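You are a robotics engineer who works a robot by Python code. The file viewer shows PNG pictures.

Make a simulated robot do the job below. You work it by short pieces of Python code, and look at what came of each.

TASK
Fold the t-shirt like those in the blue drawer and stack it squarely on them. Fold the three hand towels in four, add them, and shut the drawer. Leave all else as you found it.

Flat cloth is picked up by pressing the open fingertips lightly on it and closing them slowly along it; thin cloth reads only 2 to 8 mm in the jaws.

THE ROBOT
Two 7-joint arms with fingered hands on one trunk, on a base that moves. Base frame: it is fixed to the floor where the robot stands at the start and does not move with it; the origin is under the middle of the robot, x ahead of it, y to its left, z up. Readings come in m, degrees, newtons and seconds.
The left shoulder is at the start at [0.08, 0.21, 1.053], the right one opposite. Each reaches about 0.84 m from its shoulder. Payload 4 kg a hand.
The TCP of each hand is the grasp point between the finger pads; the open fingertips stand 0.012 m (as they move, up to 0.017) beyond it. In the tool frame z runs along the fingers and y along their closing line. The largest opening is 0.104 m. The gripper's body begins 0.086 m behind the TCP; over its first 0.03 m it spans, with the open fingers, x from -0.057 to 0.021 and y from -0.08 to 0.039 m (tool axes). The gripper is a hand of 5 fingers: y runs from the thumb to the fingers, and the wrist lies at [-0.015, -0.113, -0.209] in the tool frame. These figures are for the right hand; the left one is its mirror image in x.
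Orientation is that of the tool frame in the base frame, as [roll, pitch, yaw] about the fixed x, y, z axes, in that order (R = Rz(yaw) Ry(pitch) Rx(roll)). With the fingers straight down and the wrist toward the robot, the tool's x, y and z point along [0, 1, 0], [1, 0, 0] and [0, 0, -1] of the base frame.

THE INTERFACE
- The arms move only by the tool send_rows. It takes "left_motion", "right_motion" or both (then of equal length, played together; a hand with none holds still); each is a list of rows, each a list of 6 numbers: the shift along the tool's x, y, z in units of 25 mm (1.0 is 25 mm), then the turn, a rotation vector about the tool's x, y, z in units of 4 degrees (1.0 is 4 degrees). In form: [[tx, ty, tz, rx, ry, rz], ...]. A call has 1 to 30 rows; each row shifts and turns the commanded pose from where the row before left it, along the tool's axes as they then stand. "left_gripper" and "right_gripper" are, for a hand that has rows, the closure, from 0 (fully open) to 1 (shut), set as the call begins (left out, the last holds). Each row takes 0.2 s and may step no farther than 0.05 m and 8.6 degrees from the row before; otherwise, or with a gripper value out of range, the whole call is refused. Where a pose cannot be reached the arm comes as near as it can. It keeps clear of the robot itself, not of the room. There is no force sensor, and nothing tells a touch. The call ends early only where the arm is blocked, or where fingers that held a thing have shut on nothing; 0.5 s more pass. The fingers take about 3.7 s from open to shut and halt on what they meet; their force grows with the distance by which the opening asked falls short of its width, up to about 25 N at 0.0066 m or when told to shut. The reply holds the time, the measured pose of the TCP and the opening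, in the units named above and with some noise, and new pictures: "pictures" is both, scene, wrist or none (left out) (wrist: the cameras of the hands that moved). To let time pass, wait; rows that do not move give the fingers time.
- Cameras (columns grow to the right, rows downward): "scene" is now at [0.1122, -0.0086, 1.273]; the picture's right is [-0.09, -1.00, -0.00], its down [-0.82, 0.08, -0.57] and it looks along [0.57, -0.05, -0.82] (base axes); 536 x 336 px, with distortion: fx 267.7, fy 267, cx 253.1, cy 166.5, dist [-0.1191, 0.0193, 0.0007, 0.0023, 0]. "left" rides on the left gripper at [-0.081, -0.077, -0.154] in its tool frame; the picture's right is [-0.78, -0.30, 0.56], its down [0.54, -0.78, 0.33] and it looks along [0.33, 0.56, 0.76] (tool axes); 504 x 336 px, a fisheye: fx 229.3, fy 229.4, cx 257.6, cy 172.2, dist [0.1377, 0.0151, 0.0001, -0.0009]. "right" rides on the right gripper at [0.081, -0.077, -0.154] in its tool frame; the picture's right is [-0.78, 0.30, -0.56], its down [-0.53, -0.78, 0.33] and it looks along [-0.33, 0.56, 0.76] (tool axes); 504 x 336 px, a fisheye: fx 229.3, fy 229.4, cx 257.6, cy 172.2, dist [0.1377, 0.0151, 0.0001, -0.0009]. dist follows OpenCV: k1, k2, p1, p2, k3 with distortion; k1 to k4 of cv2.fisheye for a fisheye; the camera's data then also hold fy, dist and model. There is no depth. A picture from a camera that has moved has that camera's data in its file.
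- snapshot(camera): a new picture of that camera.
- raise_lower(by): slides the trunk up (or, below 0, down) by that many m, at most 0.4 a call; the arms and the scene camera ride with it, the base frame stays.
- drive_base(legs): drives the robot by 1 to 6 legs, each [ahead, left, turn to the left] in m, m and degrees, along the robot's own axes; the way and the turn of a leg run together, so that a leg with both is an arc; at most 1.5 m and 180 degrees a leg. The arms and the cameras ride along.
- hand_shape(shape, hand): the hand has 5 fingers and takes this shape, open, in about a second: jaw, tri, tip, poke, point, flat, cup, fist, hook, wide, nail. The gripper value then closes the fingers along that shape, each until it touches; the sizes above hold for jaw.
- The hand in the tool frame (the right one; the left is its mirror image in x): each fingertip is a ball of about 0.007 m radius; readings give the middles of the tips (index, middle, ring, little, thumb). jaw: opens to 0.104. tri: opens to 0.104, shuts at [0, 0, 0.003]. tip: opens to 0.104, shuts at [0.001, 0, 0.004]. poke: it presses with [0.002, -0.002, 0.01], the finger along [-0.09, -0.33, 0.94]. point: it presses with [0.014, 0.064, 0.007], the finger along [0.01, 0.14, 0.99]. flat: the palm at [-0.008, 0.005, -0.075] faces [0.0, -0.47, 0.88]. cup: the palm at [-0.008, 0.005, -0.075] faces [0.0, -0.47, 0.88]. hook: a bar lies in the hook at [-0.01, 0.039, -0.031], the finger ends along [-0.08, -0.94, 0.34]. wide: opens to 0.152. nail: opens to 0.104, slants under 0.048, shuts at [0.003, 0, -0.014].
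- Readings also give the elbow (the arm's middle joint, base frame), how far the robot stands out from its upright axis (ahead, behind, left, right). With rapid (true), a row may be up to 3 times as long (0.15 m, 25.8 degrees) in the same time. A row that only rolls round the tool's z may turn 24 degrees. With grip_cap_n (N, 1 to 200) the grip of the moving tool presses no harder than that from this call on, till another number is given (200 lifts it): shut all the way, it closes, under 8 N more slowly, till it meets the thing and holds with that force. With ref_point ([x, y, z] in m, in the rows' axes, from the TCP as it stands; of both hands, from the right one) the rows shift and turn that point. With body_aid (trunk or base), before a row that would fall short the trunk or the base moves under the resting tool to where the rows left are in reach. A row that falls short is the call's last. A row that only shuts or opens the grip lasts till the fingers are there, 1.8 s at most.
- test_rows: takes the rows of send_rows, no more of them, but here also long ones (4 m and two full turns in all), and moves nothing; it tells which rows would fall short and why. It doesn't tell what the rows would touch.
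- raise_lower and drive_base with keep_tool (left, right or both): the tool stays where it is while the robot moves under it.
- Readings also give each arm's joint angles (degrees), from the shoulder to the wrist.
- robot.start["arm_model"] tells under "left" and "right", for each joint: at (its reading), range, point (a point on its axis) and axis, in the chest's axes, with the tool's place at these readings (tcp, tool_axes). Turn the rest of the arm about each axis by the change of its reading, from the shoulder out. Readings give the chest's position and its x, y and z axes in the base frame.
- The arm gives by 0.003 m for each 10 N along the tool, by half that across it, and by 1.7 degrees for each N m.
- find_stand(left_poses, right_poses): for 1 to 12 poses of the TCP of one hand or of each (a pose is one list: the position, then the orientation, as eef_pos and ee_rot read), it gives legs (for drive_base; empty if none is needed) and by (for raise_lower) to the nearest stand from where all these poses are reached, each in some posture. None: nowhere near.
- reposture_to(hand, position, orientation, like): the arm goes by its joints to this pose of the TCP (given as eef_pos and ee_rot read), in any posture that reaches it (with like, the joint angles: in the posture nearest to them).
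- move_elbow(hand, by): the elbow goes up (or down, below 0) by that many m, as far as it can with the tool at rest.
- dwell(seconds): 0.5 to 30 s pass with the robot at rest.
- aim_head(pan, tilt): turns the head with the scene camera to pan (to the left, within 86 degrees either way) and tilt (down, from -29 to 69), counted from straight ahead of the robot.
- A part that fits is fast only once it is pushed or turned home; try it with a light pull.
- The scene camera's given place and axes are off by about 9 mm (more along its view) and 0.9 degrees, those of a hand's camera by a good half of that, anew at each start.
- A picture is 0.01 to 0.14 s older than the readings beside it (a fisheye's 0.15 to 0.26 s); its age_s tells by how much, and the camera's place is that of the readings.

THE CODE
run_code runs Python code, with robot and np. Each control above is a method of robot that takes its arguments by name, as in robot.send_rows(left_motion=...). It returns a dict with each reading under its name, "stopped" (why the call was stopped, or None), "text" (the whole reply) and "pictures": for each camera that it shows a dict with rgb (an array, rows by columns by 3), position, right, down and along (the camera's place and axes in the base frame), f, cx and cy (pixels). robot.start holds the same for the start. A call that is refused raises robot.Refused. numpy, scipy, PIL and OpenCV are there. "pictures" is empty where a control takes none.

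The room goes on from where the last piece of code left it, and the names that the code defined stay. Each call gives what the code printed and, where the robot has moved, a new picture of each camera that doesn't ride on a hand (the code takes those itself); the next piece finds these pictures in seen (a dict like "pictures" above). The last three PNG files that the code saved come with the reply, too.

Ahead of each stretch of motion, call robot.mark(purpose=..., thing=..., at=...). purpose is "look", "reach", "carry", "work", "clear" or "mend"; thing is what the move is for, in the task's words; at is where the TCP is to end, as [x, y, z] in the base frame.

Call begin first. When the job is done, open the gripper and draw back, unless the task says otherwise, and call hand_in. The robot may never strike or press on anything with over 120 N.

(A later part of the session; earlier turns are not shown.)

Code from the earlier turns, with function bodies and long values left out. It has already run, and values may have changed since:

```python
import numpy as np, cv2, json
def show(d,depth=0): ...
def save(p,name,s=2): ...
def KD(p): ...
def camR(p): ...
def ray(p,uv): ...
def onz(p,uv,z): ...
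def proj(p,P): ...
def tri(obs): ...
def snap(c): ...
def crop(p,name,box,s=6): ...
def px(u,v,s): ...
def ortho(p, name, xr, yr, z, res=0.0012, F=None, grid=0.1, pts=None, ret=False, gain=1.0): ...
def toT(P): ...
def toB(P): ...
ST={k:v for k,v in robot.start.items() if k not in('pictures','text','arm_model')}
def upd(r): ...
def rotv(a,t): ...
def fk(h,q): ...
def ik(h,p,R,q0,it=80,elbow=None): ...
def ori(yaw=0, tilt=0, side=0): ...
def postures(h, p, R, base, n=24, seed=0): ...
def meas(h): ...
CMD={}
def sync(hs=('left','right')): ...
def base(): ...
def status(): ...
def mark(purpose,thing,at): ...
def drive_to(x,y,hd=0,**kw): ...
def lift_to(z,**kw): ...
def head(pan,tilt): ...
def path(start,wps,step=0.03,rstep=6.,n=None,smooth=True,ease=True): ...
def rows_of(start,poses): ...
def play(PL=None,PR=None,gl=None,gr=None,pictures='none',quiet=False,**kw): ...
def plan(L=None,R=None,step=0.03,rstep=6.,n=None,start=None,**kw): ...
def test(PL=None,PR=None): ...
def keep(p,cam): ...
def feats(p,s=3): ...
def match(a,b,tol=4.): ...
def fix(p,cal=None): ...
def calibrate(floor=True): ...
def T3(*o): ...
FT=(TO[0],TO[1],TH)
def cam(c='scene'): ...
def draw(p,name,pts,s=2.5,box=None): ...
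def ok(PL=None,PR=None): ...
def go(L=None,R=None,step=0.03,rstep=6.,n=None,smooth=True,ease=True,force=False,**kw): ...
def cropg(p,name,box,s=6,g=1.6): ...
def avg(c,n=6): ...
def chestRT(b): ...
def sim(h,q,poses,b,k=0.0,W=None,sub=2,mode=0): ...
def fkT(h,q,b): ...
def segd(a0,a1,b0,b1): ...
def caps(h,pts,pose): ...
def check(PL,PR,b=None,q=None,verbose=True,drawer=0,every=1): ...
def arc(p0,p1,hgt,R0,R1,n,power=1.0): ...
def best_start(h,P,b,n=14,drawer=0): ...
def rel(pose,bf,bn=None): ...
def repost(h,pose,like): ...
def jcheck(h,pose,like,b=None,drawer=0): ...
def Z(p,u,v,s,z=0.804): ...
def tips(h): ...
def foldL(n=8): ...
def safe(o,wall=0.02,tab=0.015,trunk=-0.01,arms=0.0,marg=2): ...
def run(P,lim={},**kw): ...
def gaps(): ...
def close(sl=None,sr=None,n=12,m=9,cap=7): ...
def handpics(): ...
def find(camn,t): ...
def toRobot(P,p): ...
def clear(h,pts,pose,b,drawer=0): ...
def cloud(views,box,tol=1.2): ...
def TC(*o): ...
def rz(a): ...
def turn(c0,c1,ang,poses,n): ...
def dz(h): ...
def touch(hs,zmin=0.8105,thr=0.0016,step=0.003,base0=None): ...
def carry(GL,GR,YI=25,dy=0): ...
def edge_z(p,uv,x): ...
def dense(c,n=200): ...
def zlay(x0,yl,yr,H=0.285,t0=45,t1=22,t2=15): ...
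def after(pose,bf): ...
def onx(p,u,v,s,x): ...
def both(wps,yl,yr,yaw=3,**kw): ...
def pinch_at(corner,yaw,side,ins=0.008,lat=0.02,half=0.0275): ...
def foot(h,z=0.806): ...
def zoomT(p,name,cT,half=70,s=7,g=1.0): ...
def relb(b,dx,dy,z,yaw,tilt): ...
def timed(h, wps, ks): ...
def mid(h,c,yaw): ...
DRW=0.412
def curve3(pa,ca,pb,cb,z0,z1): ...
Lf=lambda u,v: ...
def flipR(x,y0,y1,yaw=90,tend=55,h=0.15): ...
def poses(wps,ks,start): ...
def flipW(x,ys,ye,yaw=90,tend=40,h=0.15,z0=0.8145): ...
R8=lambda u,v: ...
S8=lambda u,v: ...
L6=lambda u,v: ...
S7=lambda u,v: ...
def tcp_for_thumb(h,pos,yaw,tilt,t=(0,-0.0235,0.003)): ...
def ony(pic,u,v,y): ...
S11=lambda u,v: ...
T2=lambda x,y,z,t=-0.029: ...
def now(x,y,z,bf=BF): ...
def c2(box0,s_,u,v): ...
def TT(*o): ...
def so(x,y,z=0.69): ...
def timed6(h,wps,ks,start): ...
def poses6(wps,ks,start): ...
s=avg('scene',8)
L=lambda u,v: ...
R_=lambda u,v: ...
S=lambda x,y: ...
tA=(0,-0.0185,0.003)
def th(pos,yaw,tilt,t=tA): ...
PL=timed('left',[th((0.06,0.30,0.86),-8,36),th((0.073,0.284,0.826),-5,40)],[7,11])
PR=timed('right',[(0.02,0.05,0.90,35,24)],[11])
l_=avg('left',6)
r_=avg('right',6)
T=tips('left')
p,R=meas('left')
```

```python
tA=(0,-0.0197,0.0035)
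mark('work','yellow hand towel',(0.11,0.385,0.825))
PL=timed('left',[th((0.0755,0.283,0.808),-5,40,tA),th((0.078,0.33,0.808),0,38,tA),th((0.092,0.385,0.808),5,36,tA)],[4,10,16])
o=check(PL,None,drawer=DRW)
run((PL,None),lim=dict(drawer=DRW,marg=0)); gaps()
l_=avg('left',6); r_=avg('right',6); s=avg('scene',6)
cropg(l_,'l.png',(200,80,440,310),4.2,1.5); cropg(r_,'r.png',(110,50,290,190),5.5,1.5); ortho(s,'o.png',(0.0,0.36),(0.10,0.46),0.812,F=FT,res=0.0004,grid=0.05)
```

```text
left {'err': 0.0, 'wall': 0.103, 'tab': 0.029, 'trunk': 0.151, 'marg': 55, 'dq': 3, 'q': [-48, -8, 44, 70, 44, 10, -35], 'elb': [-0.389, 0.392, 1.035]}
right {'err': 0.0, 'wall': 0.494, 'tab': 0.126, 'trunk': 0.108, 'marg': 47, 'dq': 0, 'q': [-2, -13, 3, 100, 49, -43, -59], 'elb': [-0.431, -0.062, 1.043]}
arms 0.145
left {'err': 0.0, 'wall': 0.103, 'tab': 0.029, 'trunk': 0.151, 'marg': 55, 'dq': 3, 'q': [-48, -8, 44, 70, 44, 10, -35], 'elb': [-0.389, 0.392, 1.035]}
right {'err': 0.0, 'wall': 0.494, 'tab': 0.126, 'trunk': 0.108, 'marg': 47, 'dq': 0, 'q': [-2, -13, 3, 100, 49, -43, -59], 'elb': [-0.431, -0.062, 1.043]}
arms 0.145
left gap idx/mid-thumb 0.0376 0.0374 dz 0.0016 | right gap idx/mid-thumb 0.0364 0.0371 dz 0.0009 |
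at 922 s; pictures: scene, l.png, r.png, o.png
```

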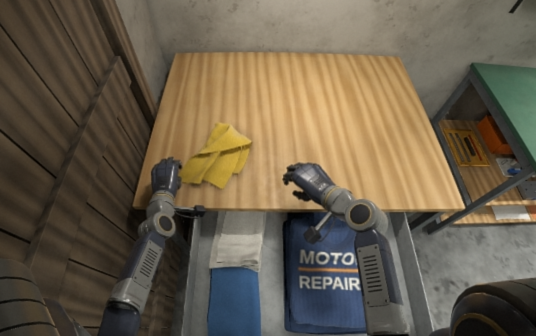

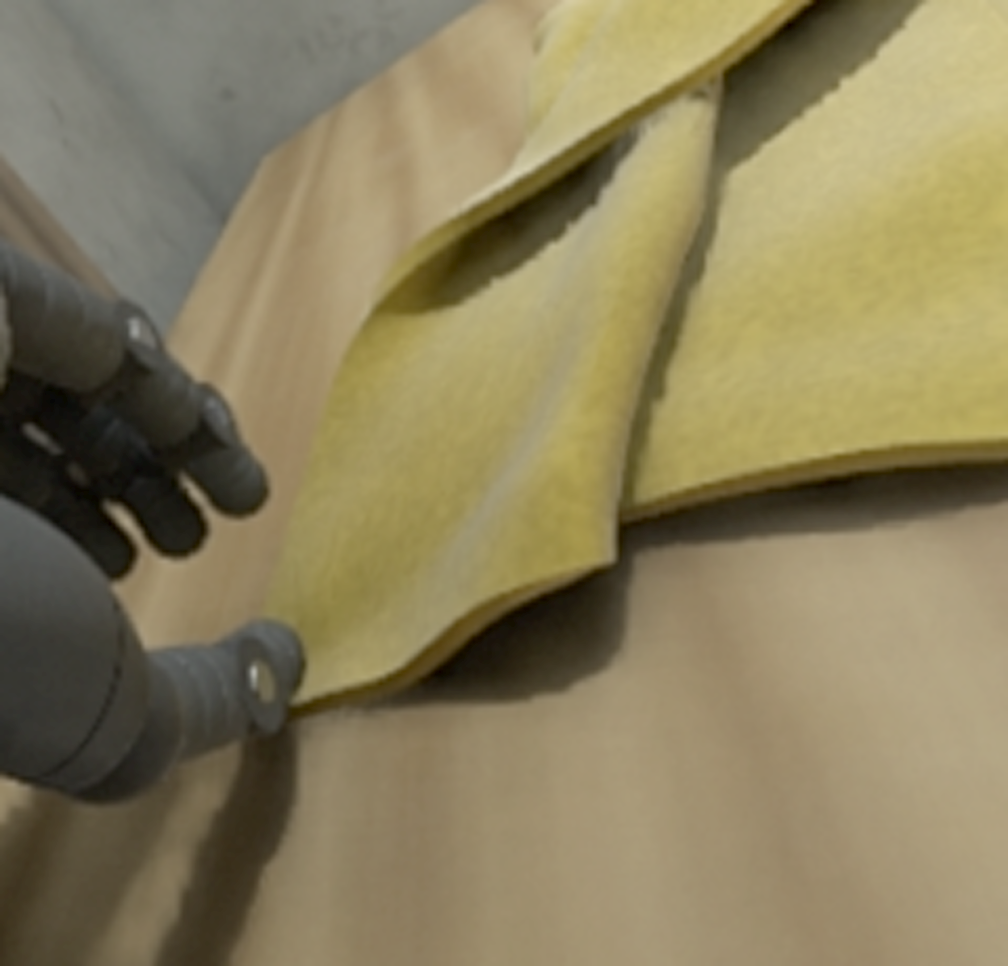

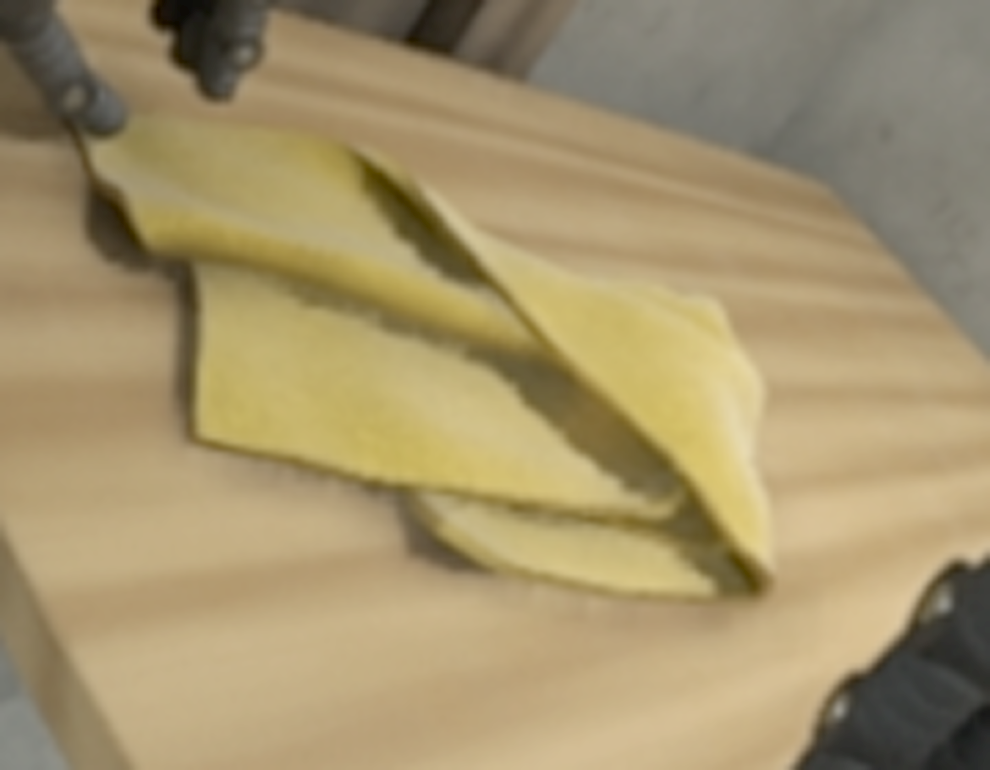

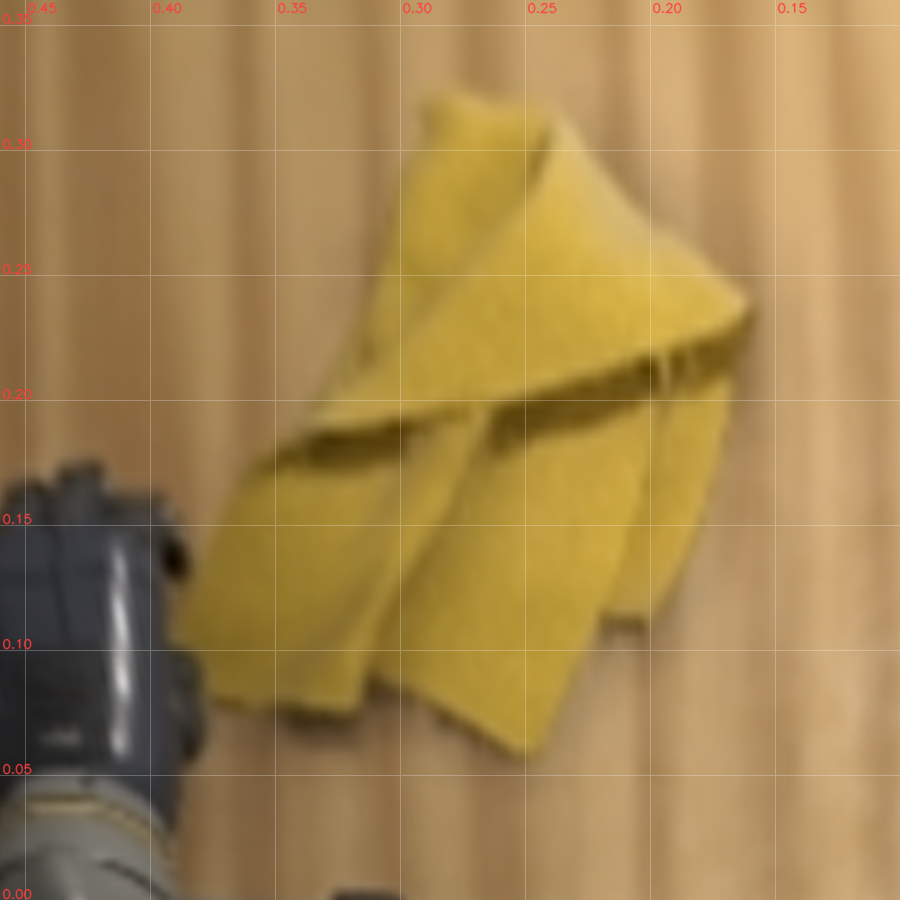

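```python
T=tips('right'); tB=tuple(T[4]); print(T)
PR=timed('right',[th((0.055,0.21,0.855),48,34,tB),th((0.073,0.251,0.824),50,38,tB),th((0.073,0.251,0.8078),50,38,tB)],[7,11,14])
PL=timed('left',[th((0.092,0.385,0.808),-6,36,tA)],[10])
run((PL,PR),lim=dict(drawer=DRW,marg=0,arms=0.0)); gaps()
PR=timed('right',[th((0.075,0.18,0.8078),32,36,tB),th((0.088,0.125,0.8078),15,34,tB)],[7,14])
run((None,PR),lim=dict(drawer=DRW,marg=0,arms=0.0)); gaps()
l_=avg('left',6); r_=avg('right',6); s=avg('scene',6)
save(l_,'l.png',2); save(r_,'r.png',2); ortho(s,'o.png',(0.0,0.36),(0.02,0.46),0.812,F=FT,res=0.0005,grid=0.05)
```

```text
[[ 0.0049  0.0174  0.0044]
 [-0.0119  0.0181  0.0042]
 [-0.0282  0.0174  0.0001]
 [-0.0421  0.0202 -0.0121]
 [-0.0001 -0.019   0.0034]]
left {'err': 0.0, 'wall': 0.042, 'tab': 0.032, 'trunk': 0.153, 'marg': 25, 'dq': 6, 'q': [-82, -21, 64, 69, 35, 12, -13], 'elb': [-0.374, 0.47, 1.052]}
right {'err': 0.0, 'wall': 0.287, 'tab': 0.03, 'trunk': 0.119, 'marg': 48, 'dq': 11, 'q': [-23, 14, -5, 50, 115, -24, -122], 'elb': [-0.294, -0.042, 1.034]}
arms 0.08
Traceback (most recent call last):
  File "code318", line 4, in <module>
    run((PL,PR),lim=dict(drawer=DRW,marg=0,arms=0.0)); gaps()
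    ~~~^^^^^^^^^^^^^^^^^^^^^^^^^^^^^^^^^^^^^^^^^^^^^^
  File "code42", line 9, in run
    if not ok(*P): raise RuntimeError('reach')
           ~~^^^^
  File "code15", line 7, in ok
    t=robot.test_rows(**a)['text']
      ~~~~~~~~~~~~~~~^^^^^
Refused: give rows for one hand, or as many for the one as for the other
at 922 s; pictures: none, as the robot has not moved
```

```python
PR=timed('right',[th((0.055,0.21,0.855),48,32,tB),th((0.073,0.251,0.824),52,34,tB),th((0.073,0.251,0.8078),52,34,tB)],[7,11,14])
run((None,PR),lim=dict(drawer=DRW,marg=0,arms=0.015)); gaps()
PR=timed('right',[th((0.075,0.18,0.8078),36,31,tB),th((0.088,0.125,0.8078),20,28,tB)],[7,14])
run((None,PR),lim=dict(drawer=DRW,marg=0,arms=0.015)); gaps()
l_=avg('left',6); r_=avg('right',6); s=avg('scene',6)
save(l_,'l.png',2); save(r_,'r.png',2); ortho(s,'o.png',(0.0,0.36),(0.02,0.46),0.812,F=FT,res=0.0005,grid=0.05)
```

```text
left {'err': 0.0, 'wall': 0.116, 'tab': 0.035, 'trunk': 0.151, 'marg': 57, 'dq': 0, 'q': [-47, -9, 43, 72, 46, 10, -36], 'elb': [-0.394, 0.396, 1.036]}
right {'err': 0.0, 'wall': 0.285, 'tab': 0.034, 'trunk': 0.119, 'marg': 49, 'dq': 7, 'q': [-20, 15, -9, 51, 100, -23, -107], 'elb': [-0.287, -0.044, 1.035]}
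arms 0.058
left gap idx/mid-thumb 0.0376 0.0374 dz 0.0017 | right gap idx/mid-thumb 0.0345 0.0352 dz 0.0017 | 
left {'err': 0.0, 'wall': 0.116, 'tab': 0.035, 'trunk': 0.151, 'marg': 57, 'dq': 0, 'q': [-47, -9, 43, 72, 46, 10, -36], 'elb': [-0.394, 0.396, 1.036]}
right {'err': 0.0, 'wall': 0.296, 'tab': 0.034, 'trunk': 0.147, 'marg': 52, 'dq': 20, 'q': [-46, 3, 25, 68, -12, -6, 11], 'elb': [-0.35, -0.056, 1.03]}
arms 0.063
left gap idx/mid-thumb 0.0376 0.0374 dz 0.0017 | right gap idx/mid-thumb 0.0371 0.0378 dz 0.0038 |
at 928 s; pictures: scene, l.png, r.png, o.png
```

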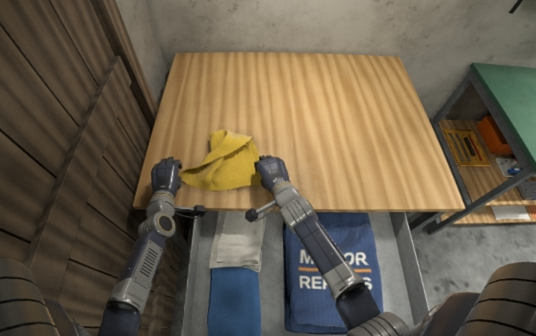

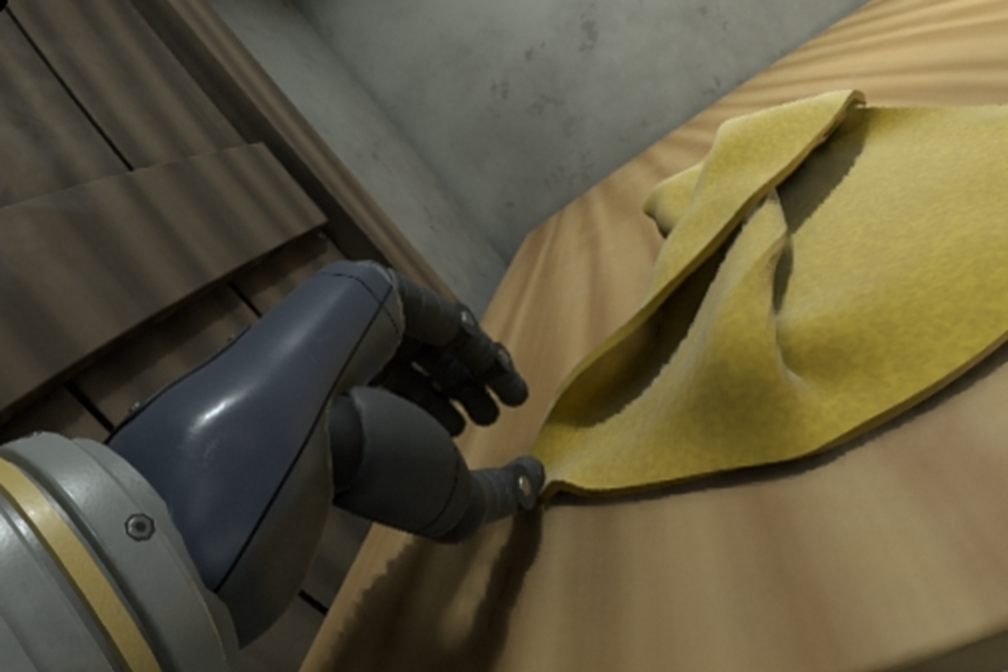

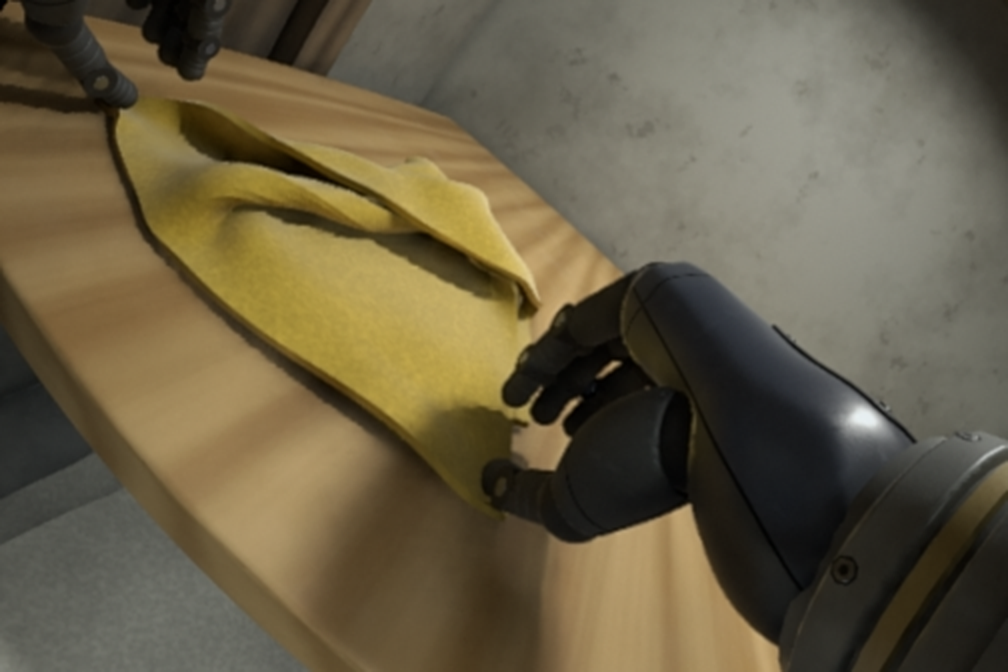

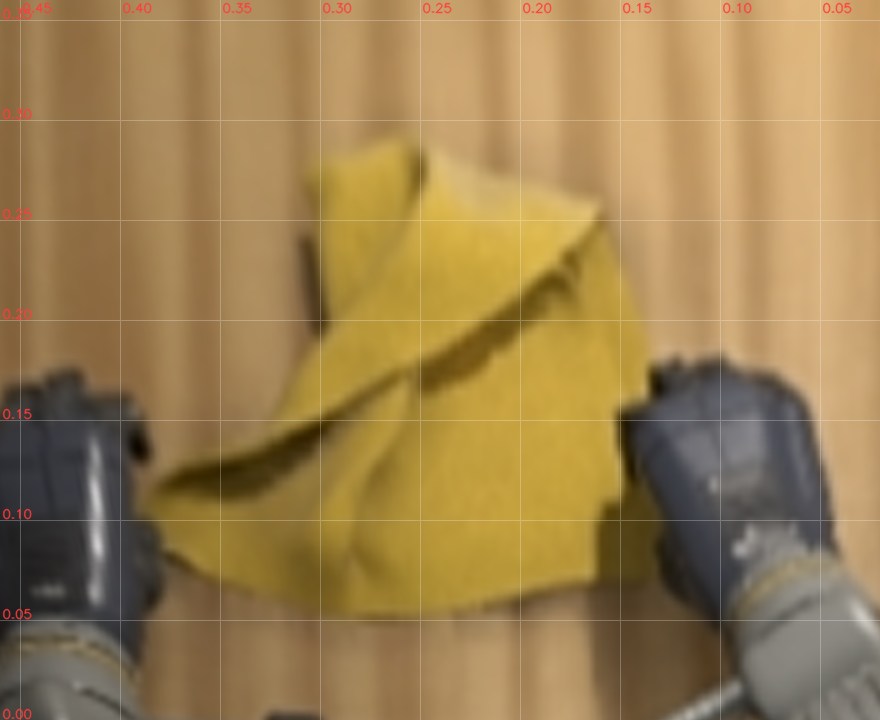

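```python
mark('work','yellow hand towel',(0.04,0.33,0.825))
drive_to(-0.485,0.095,0); gaps(); status()
l_=avg('left',6); r_=avg('right',6); s=avg('scene',6)
save(l_,'l.png',2); save(r_,'r.png',2); ortho(s,'o.png',(-0.04,0.32),(-0.04,0.40),0.812,F=FT,res=0.0005,grid=0.05)
```

```text
left gap idx/mid-thumb 0.0376 0.0374 dz 0.0 | right gap idx/mid-thumb 0.0358 0.0365 dz 0.0 | 
t 930.1 base [-0.484  0.094 -0.1    1.33 ] stands [0.56, 0.27, 0.3, 0.3]
left [0.0398 0.3339 0.8244] z [ 0.59  0.05 -0.81] y [0.81 0.07 0.59] w 0.02 err [0. 0. 0.] q [-47, -9, 43, 72, 46, 10, -36] elb [-0.46  0.34  1.04]
right [0.0375 0.0793 0.823 ] z [ 0.44  0.17 -0.88] y [0.83 0.3  0.47] w 0.0205 err [0. 0. 0.] q [-41, 2, 19, 70, -19, -7, 19] elb [-0.41 -0.11  1.03]
at 930 s; pictures: scene, l.png, r.png, o.png
```

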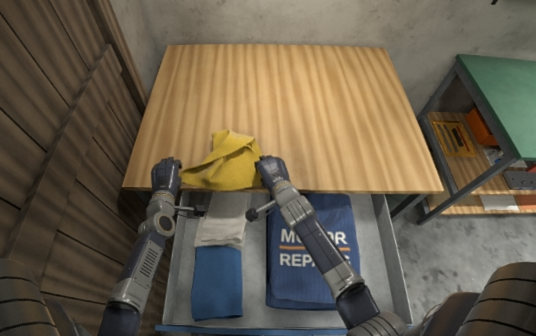

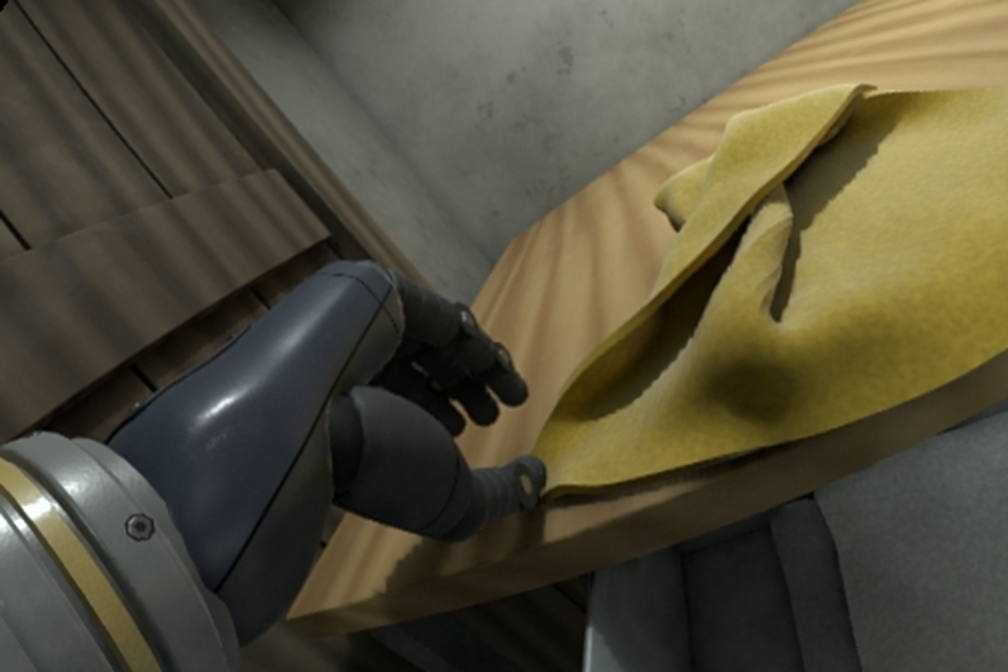

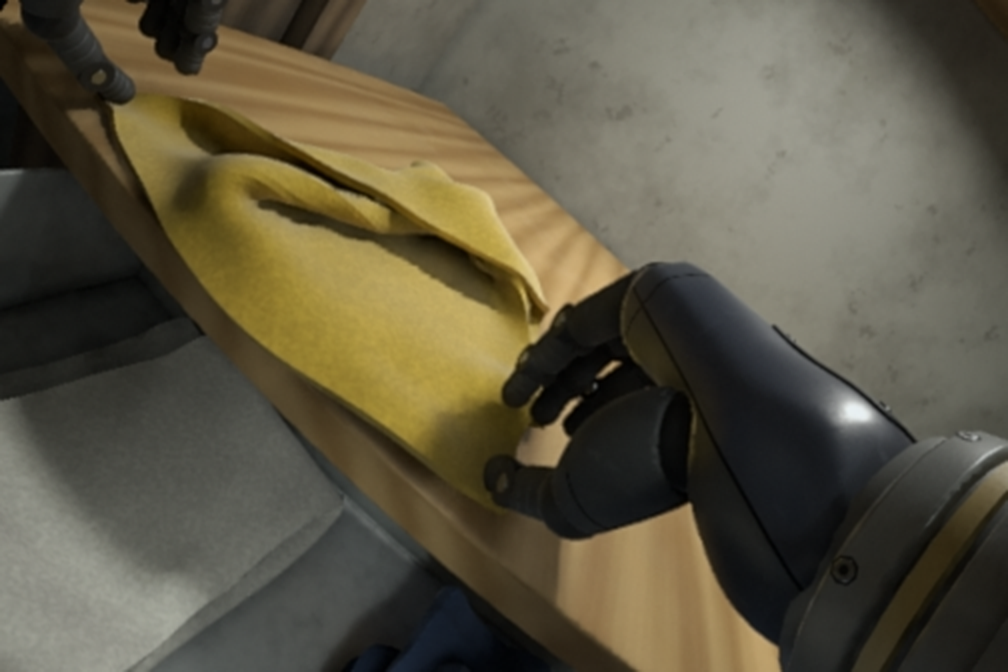

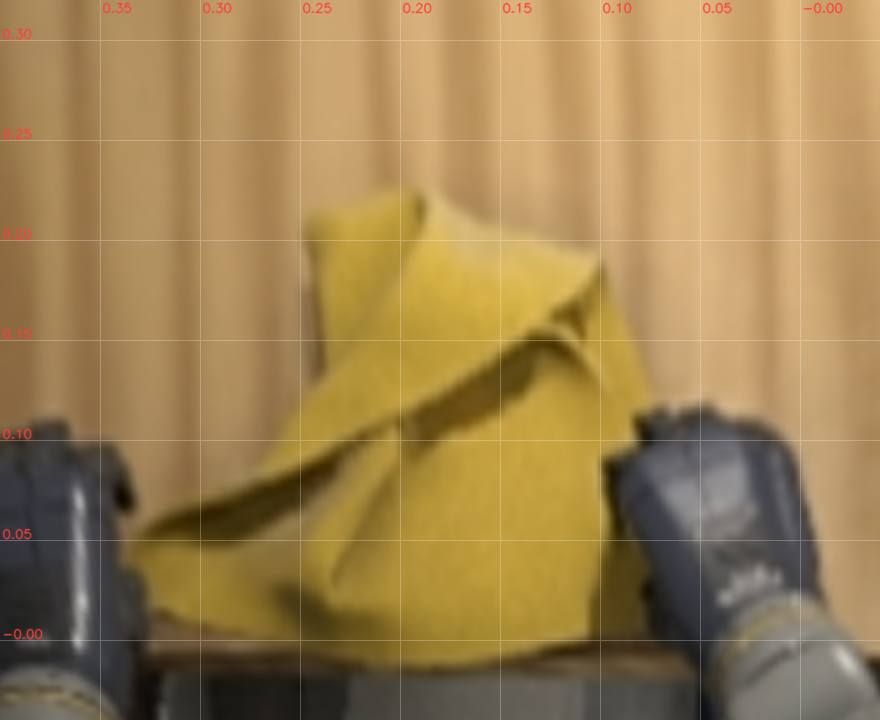

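```python
r_=avg('right',12); l_=avg('left',12)
cropg(r_,'r.png',(190,110,310,280),6,1.9); ortho(r_,'o.png',(-0.03,0.17),(0.03,0.23),0.806,F=FT,res=0.0002,grid=0.02,gain=1.8,pts=foot('right'))
ortho(l_,'l.png',(-0.03,0.15),(0.19,0.37),0.806,F=FT,res=0.0002,grid=0.02,gain=1.8,pts=foot('left'))
```

```text
at 930 s; pictures: r.png, o.png, l.png
```

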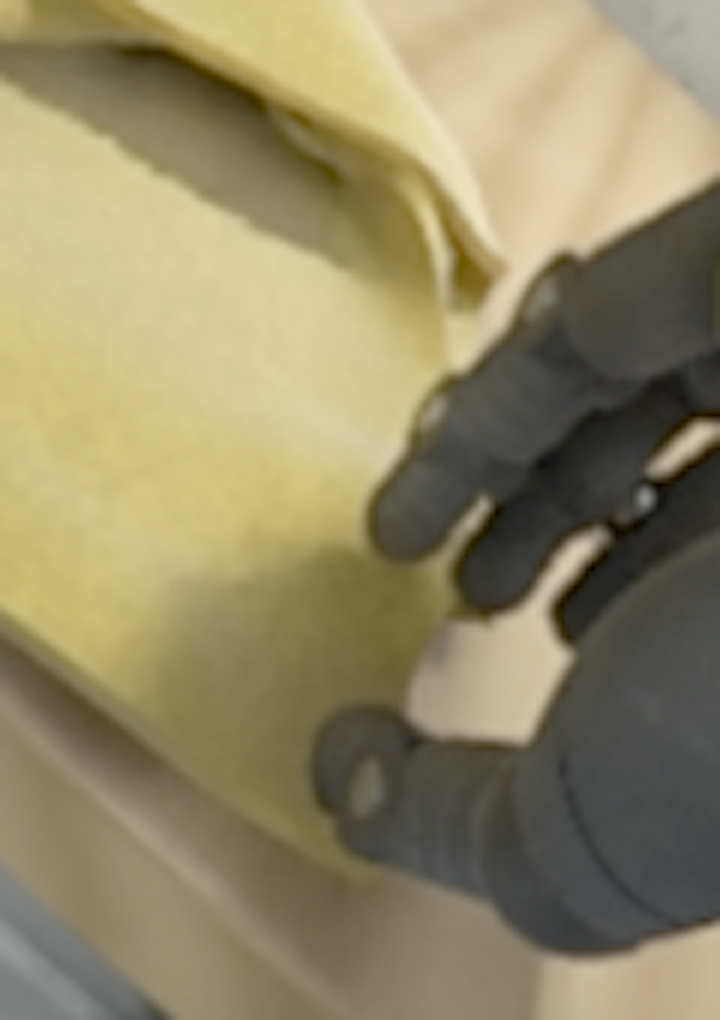

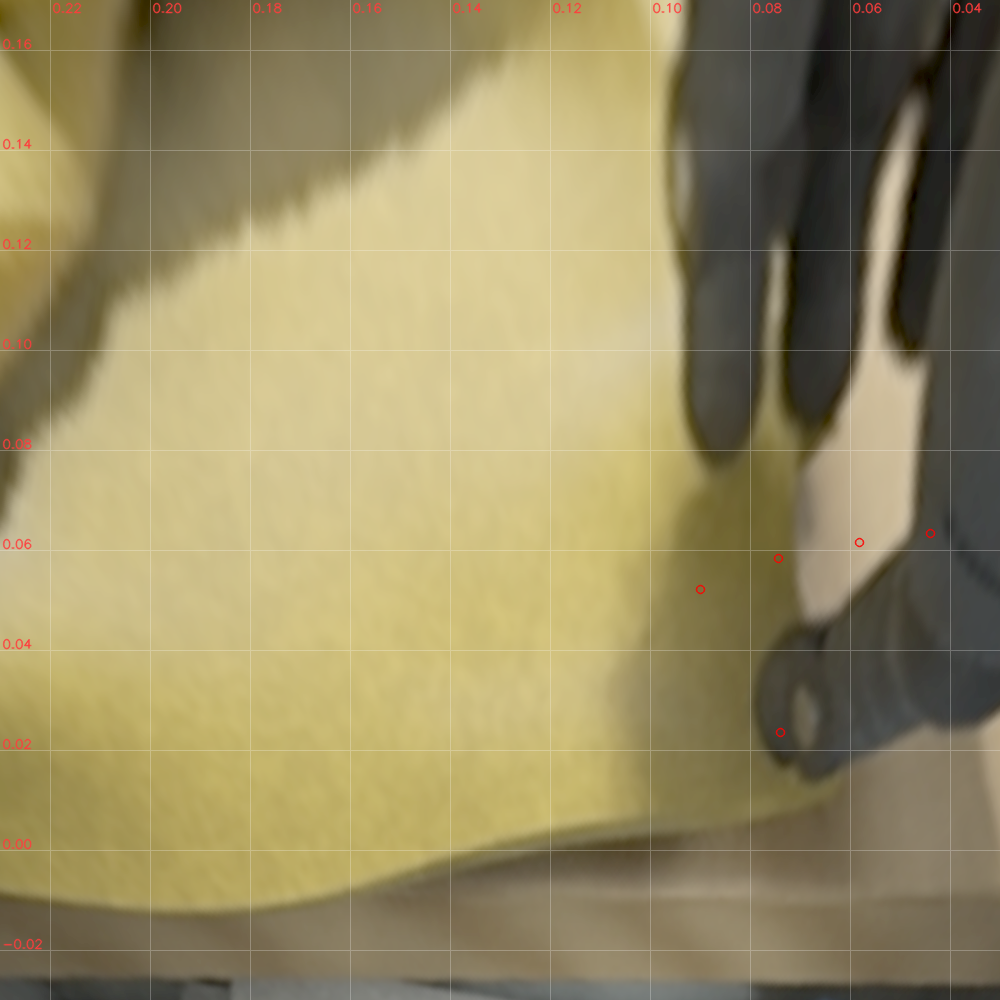

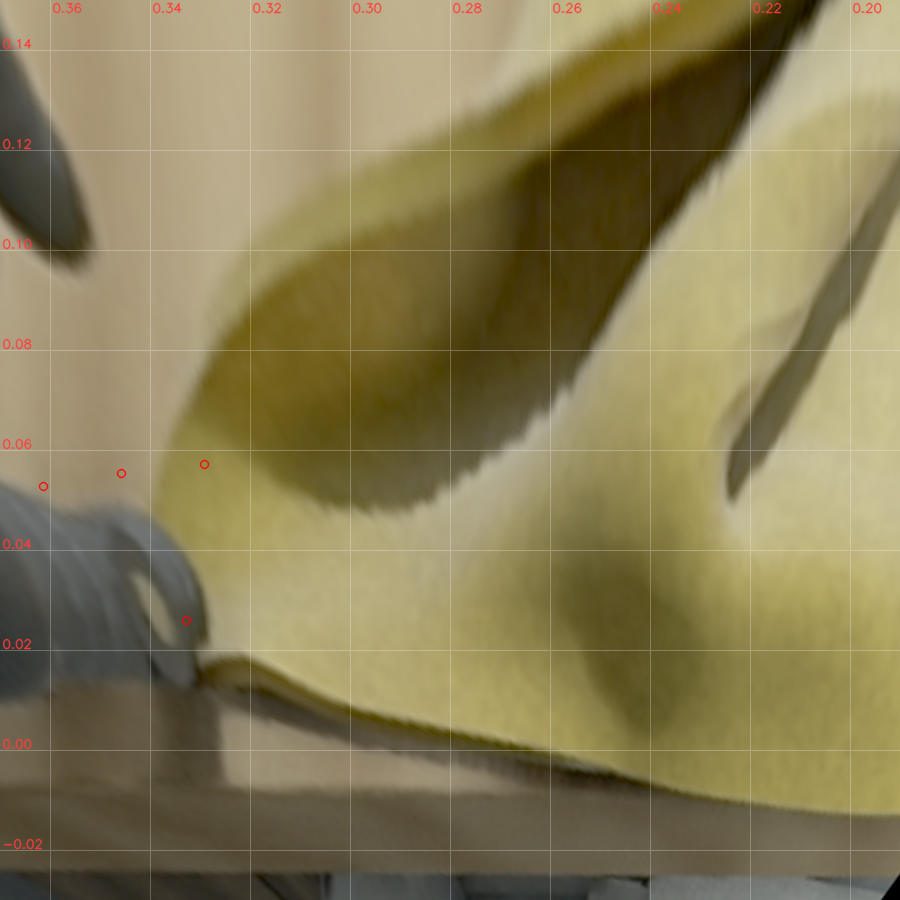

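```python
pL,RL=meas('left'); pR,RR=meas('right'); a=pL+RL@tips('left')[4]; b_=pR+RR@tips('right')[4]; print(a,b_)
tA=(0,-0.0197,0.0035); tB=(0,-0.019,0.0034)
PL=timed('left',[th((a[0]-0.002,a[1]-0.003,0.826),3,32,tA),th((0.018,0.305,0.828),-16,10,tA),th((0.018,0.305,0.8125),-20,6,tA)],[3,12,16])
PR=timed('right',[th((b_[0],b_[1]+0.002,0.826),20,25,tB),th((0.016,0.09,0.828),24,8,tB),th((0.016,0.09,0.8125),25,6,tB)],[3,12,16])
o=check(PL,PR,drawer=DRW); print(ok(PL,PR))
for h,P in(('left',PL),('right',PR)):
    print(np.array([s_[0] for s_ in sim(h,ST[h+'_joint angles'],P,base(),0.01,mode=3)]).round().astype(int)[::2])
```

```text
[0.02599264 0.3327558  0.80998881] [0.02367533 0.0739542  0.81168602]
left {'err': 0.0, 'wall': 0.161, 'tab': 0.046, 'trunk': 0.129, 'marg': 58, 'dq': 19, 'q': [5, 8, 6, 75, 27, -48, -42], 'elb': [-0.381, 0.305, 1.03]}
right {'err': 0.0, 'wall': 0.414, 'tab': 0.049, 'trunk': 0.148, 'marg': 66, 'dq': 6, 'q': [-34, 14, 14, 68, 1, -39, -6], 'elb': [-0.363, -0.08, 1.035]}
arms 0.07
True
[[-40  -8  38  74  50   6 -43]
 [ -6  -6  11  77  48  -3 -47]
 [  2  -5   5  79  35 -12 -38]
 [  3  -3   6  81  31 -23 -36]
 [  3   1   6  81  29 -33 -37]
 [  4   4   6  80  27 -41 -38]
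 [  4   6   6  79  26 -46 -39]
 [  4   8   6  76  26 -48 -41]]
[[-40   3  17  71 -13 -10  13]
 [-39   4  16  73  -9 -15   9]
 [-38   5  16  74  -6 -20   6]
 [-37   7  15  74  -3 -27   2]
 [-36  10  15  73  -2 -34  -1]
 [-36  12  14  73  -1 -38  -3]
 [-35  13  14  72   0 -40  -4]
 [-35  14  14  69   0 -40  -6]]
at 930 s; pictures: scene
```

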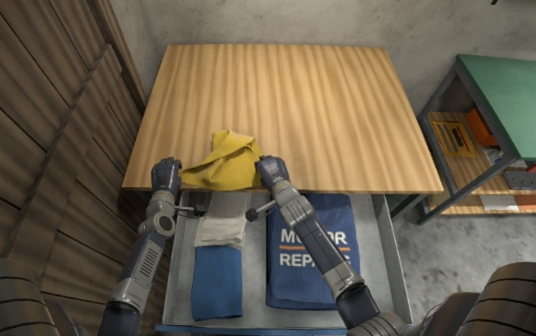

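```python
mark('reach','yellow hand towel',(0.04,0.297,0.8125))
run((PL,PR),lim=dict(drawer=DRW,marg=0)); gaps()
a=th((0.018,0.305,0.81),-20,2,(0,-0.026,0.0035)); a[2]=0.8165; b_=th((0.016,0.09,0.81),25,2,(0,-0.025,0.0035)); b_[2]=0.8165
a2=list(a); a2[2]=0.8125; b2=list(b_); b2[2]=0.8125
PL=timed('left',[a,a2],[4,7]); PR=timed('right',[b_,b2],[4,7])
run((PL,PR),lim=dict(drawer=DRW,marg=0),gl=0.66,gr=0.68); gaps(); l_,r_=handpics()
```

```text
left {'err': 0.0, 'wall': 0.161, 'tab': 0.046, 'trunk': 0.129, 'marg': 58, 'dq': 19, 'q': [5, 8, 6, 75, 27, -48, -42], 'elb': [-0.381, 0.305, 1.03]}
right {'err': 0.0, 'wall': 0.414, 'tab': 0.049, 'trunk': 0.148, 'marg': 66, 'dq': 6, 'q': [-34, 14, 14, 68, 1, -39, -6], 'elb': [-0.363, -0.08, 1.035]}
arms 0.07
left gap idx/mid-thumb 0.0376 0.0374 dz -0.0001 | right gap idx/mid-thumb 0.0359 0.0366 dz 0.0005 | 
left {'err': 0.0, 'wall': 0.164, 'tab': 0.05, 'trunk': 0.163, 'marg': 64, 'dq': 2, 'q': [9, 12, -2, 71, 23, -50, -37], 'elb': [-0.364, 0.312, 1.032]}
right {'err': 0.0, 'wall': 0.407, 'tab': 0.05, 'trunk': 0.15, 'marg': 62, 'dq': 2, 'q': [-34, 18, 15, 64, -1, -43, -7], 'elb': [-0.346, -0.068, 1.04]}
arms 0.061
left gap idx/mid-thumb 0.0501 0.0505 dz 0.0017 | right gap idx/mid-thumb 0.0318 0.0324 dz 0.0035 |
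at 936 s; pictures: scene, h.png
```

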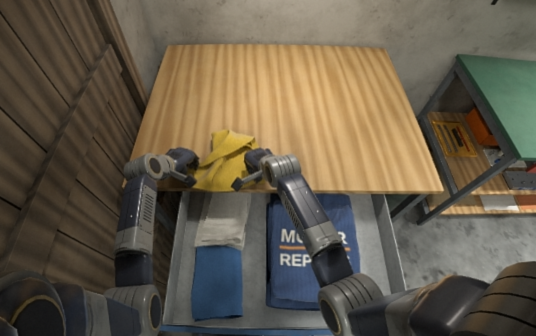

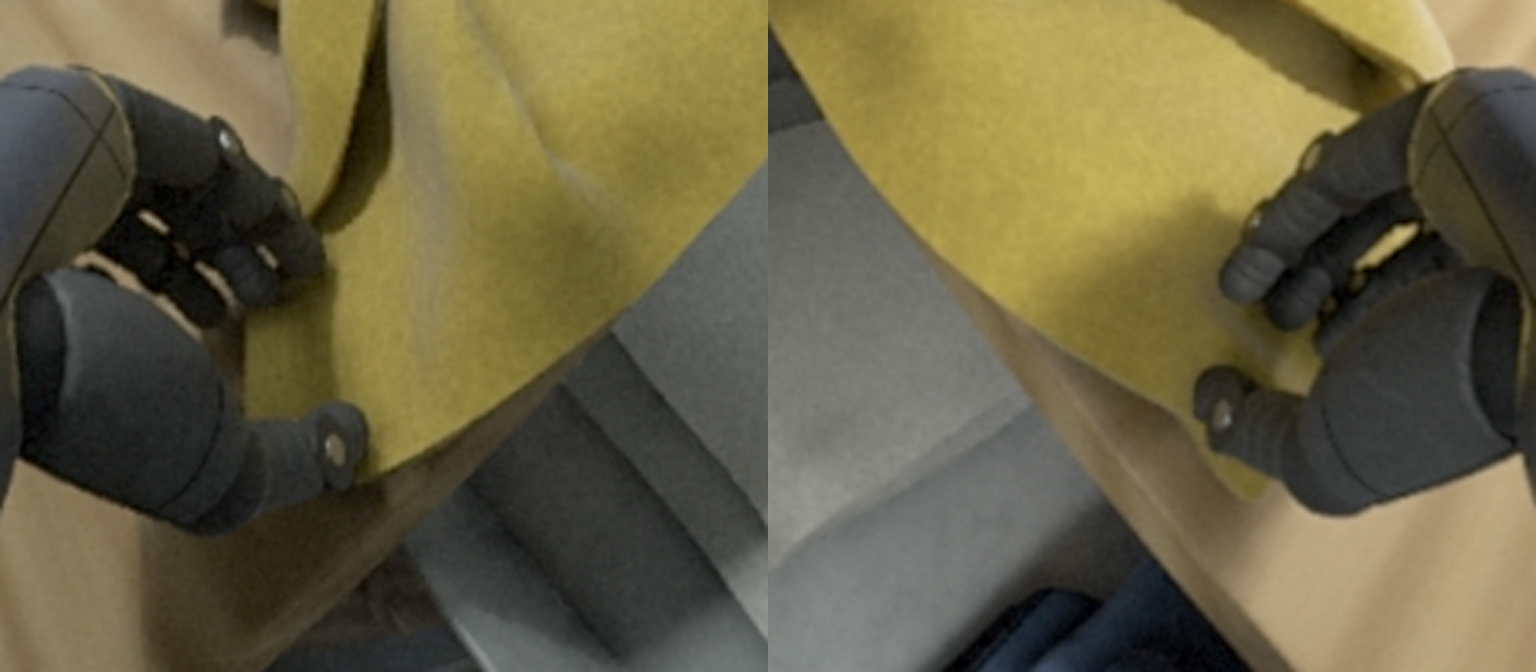

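```python
b3=list(b2); b3[2]=0.823; b4=list(b2); b4[2]=0.8132
PR=timed('right',[b3,b3,b4],[2,4,7])
run((None,PR),lim=dict(drawer=DRW,marg=0)); gaps(); l_,r_=handpics(); print(foot('right'))
```

```text
left {'err': 0.0, 'wall': 0.168, 'tab': 0.053, 'trunk': 0.165, 'marg': 65, 'dq': 0, 'q': [9, 11, -1, 73, 23, -50, -37], 'elb': [-0.368, 0.311, 1.032]}
right {'err': 0.0, 'wall': 0.407, 'tab': 0.05, 'trunk': 0.15, 'marg': 62, 'dq': 1, 'q': [-34, 18, 15, 64, -1, -43, -6], 'elb': [-0.346, -0.068, 1.04]}
arms 0.062
left gap idx/mid-thumb 0.0396 0.0388 dz 0.0006 | right gap idx/mid-thumb 0.0488 0.0481 dz 0.0034 | 
[array([0.05819385, 0.11722938, 0.806     ]), array([0.06507187, 0.10090379, 0.806     ]), array([0.07308467, 0.08567817, 0.806     ]), array([0.08063469, 0.07258321, 0.806     ]), array([0.01695432, 0.09026876, 0.806     ])]
at 938 s; pictures: scene, h.png
```

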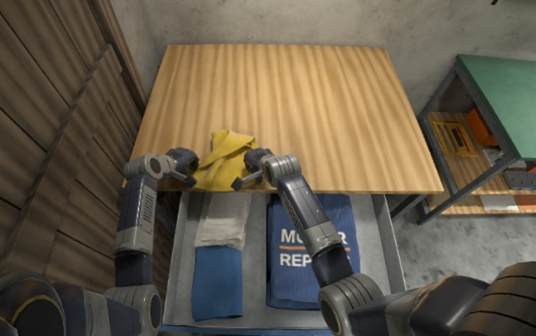

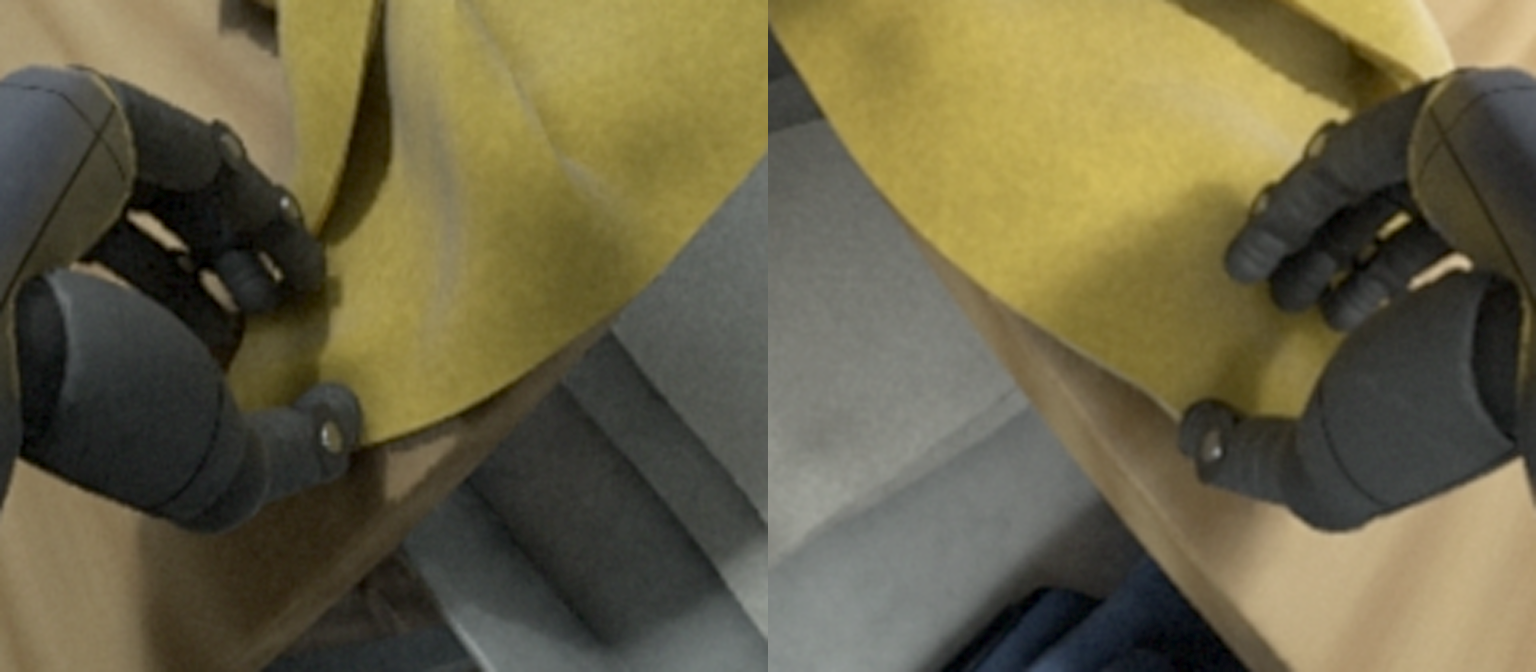

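```python
r_=avg('right',6); l_=avg('left',6)
ortho(r_,'o.png',(-0.02,0.10),(0.04,0.18),0.805,F=FT,res=0.00015,grid=0.01,gain=1.8,pts=foot('right'))
ortho(l_,'l.png',(-0.02,0.10),(0.22,0.36),0.805,F=FT,res=0.00015,grid=0.01,gain=1.8,pts=foot('left'))
```

```text
at 938 s; pictures: o.png, l.png
```

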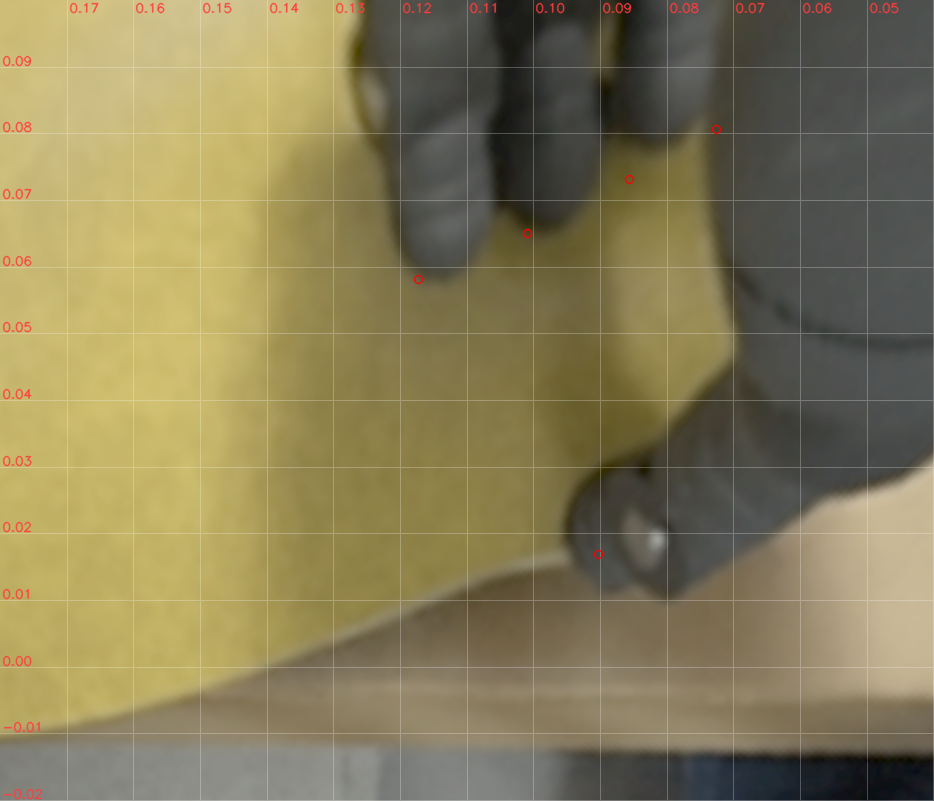

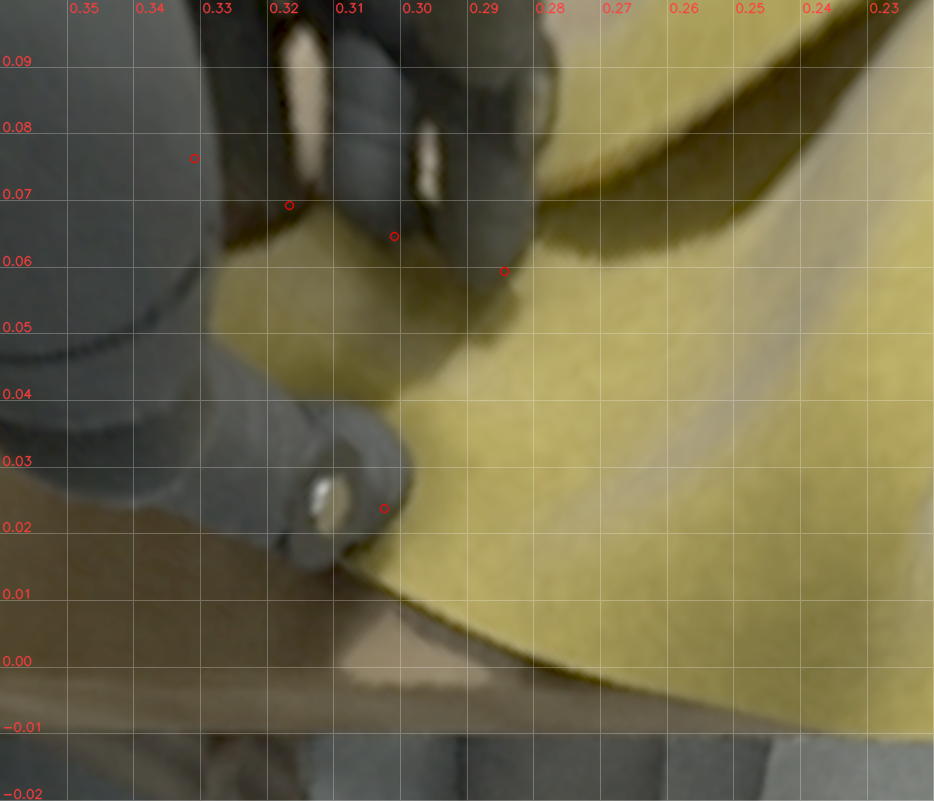

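```python
d=np.array([np.cos(np.radians(25)),np.sin(np.radians(25)),0])
p=CMD['right'][0].copy(); q1=p+[0,0,0.009]; q2=q1+d*0.008; q3=p+d*0.008
PR=timed('right',[(*q1,25,2),(*q2,25,2),(*q3,25,2)],[2,4,7])
run((None,PR),lim=dict(drawer=DRW,marg=0),gr=0.70); gaps()
close(0.006,0.008); gaps()
mark('work','yellow hand towel',(-0.03,0.2,1.25))
pl=CMD['left'][0]; pr=CMD['right'][0]
PL=timed('left',[(pl[0],pl[1],0.83,-20,2),(pl[0],pl[1],0.865,-18,6)],[3,7]); PR=timed('right',[(pr[0],pr[1],0.83,25,2),(pr[0],pr[1]-0.004,0.865,22,6)],[3,7])
run((PL,PR),lim=dict(drawer=DRW,marg=0),grip_cap_n=14); gaps()
l_=avg('left',4); r_=avg('right',4); s=avg('scene',4); save(l_,'l.png',2); save(r_,'r.png',2); cropg(s,'s.png',(150,110,310,220),6,1.2)
```

```text
left {'err': 0.0, 'wall': 0.168, 'tab': 0.053, 'trunk': 0.165, 'marg': 65, 'dq': 0, 'q': [9, 11, -1, 73, 23, -50, -37], 'elb': [-0.367, 0.311, 1.032]}
right {'err': 0.0, 'wall': 0.403, 'tab': 0.05, 'trunk': 0.151, 'marg': 60, 'dq': 1, 'q': [-34, 20, 15, 62, -1, -43, -7], 'elb': [-0.339, -0.064, 1.042]}
arms 0.059
left gap idx/mid-thumb 0.0376 0.0391 dz 0.0012 | right gap idx/mid-thumb 0.0474 0.0468 dz 0.0036 | 
left gap idx/mid-thumb 0.0173 0.0174 dz 0.0008 | right gap idx/mid-thumb 0.0163 0.0152 dz 0.0046 | 
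left {'err': 0.0, 'wall': 0.17, 'tab': 0.055, 'trunk': 0.164, 'marg': 61, 'dq': 2, 'q': [9, 10, -1, 81, 22, -54, -32], 'elb': [-0.372, 0.31, 1.031]}
right {'err': 0.0, 'wall': 0.4, 'tab': 0.055, 'trunk': 0.15, 'marg': 59, 'dq': 3, 'q': [-35, 18, 15, 72, -4, -47, -1], 'elb': [-0.347, -0.067, 1.04]}
arms 0.052
left gap idx/mid-thumb 0.0156 0.0137 dz 0.0 | right gap idx/mid-thumb 0.0146 0.012 dz 0.0005 |
at 946 s; pictures: scene, l.png, r.png, s.png
```

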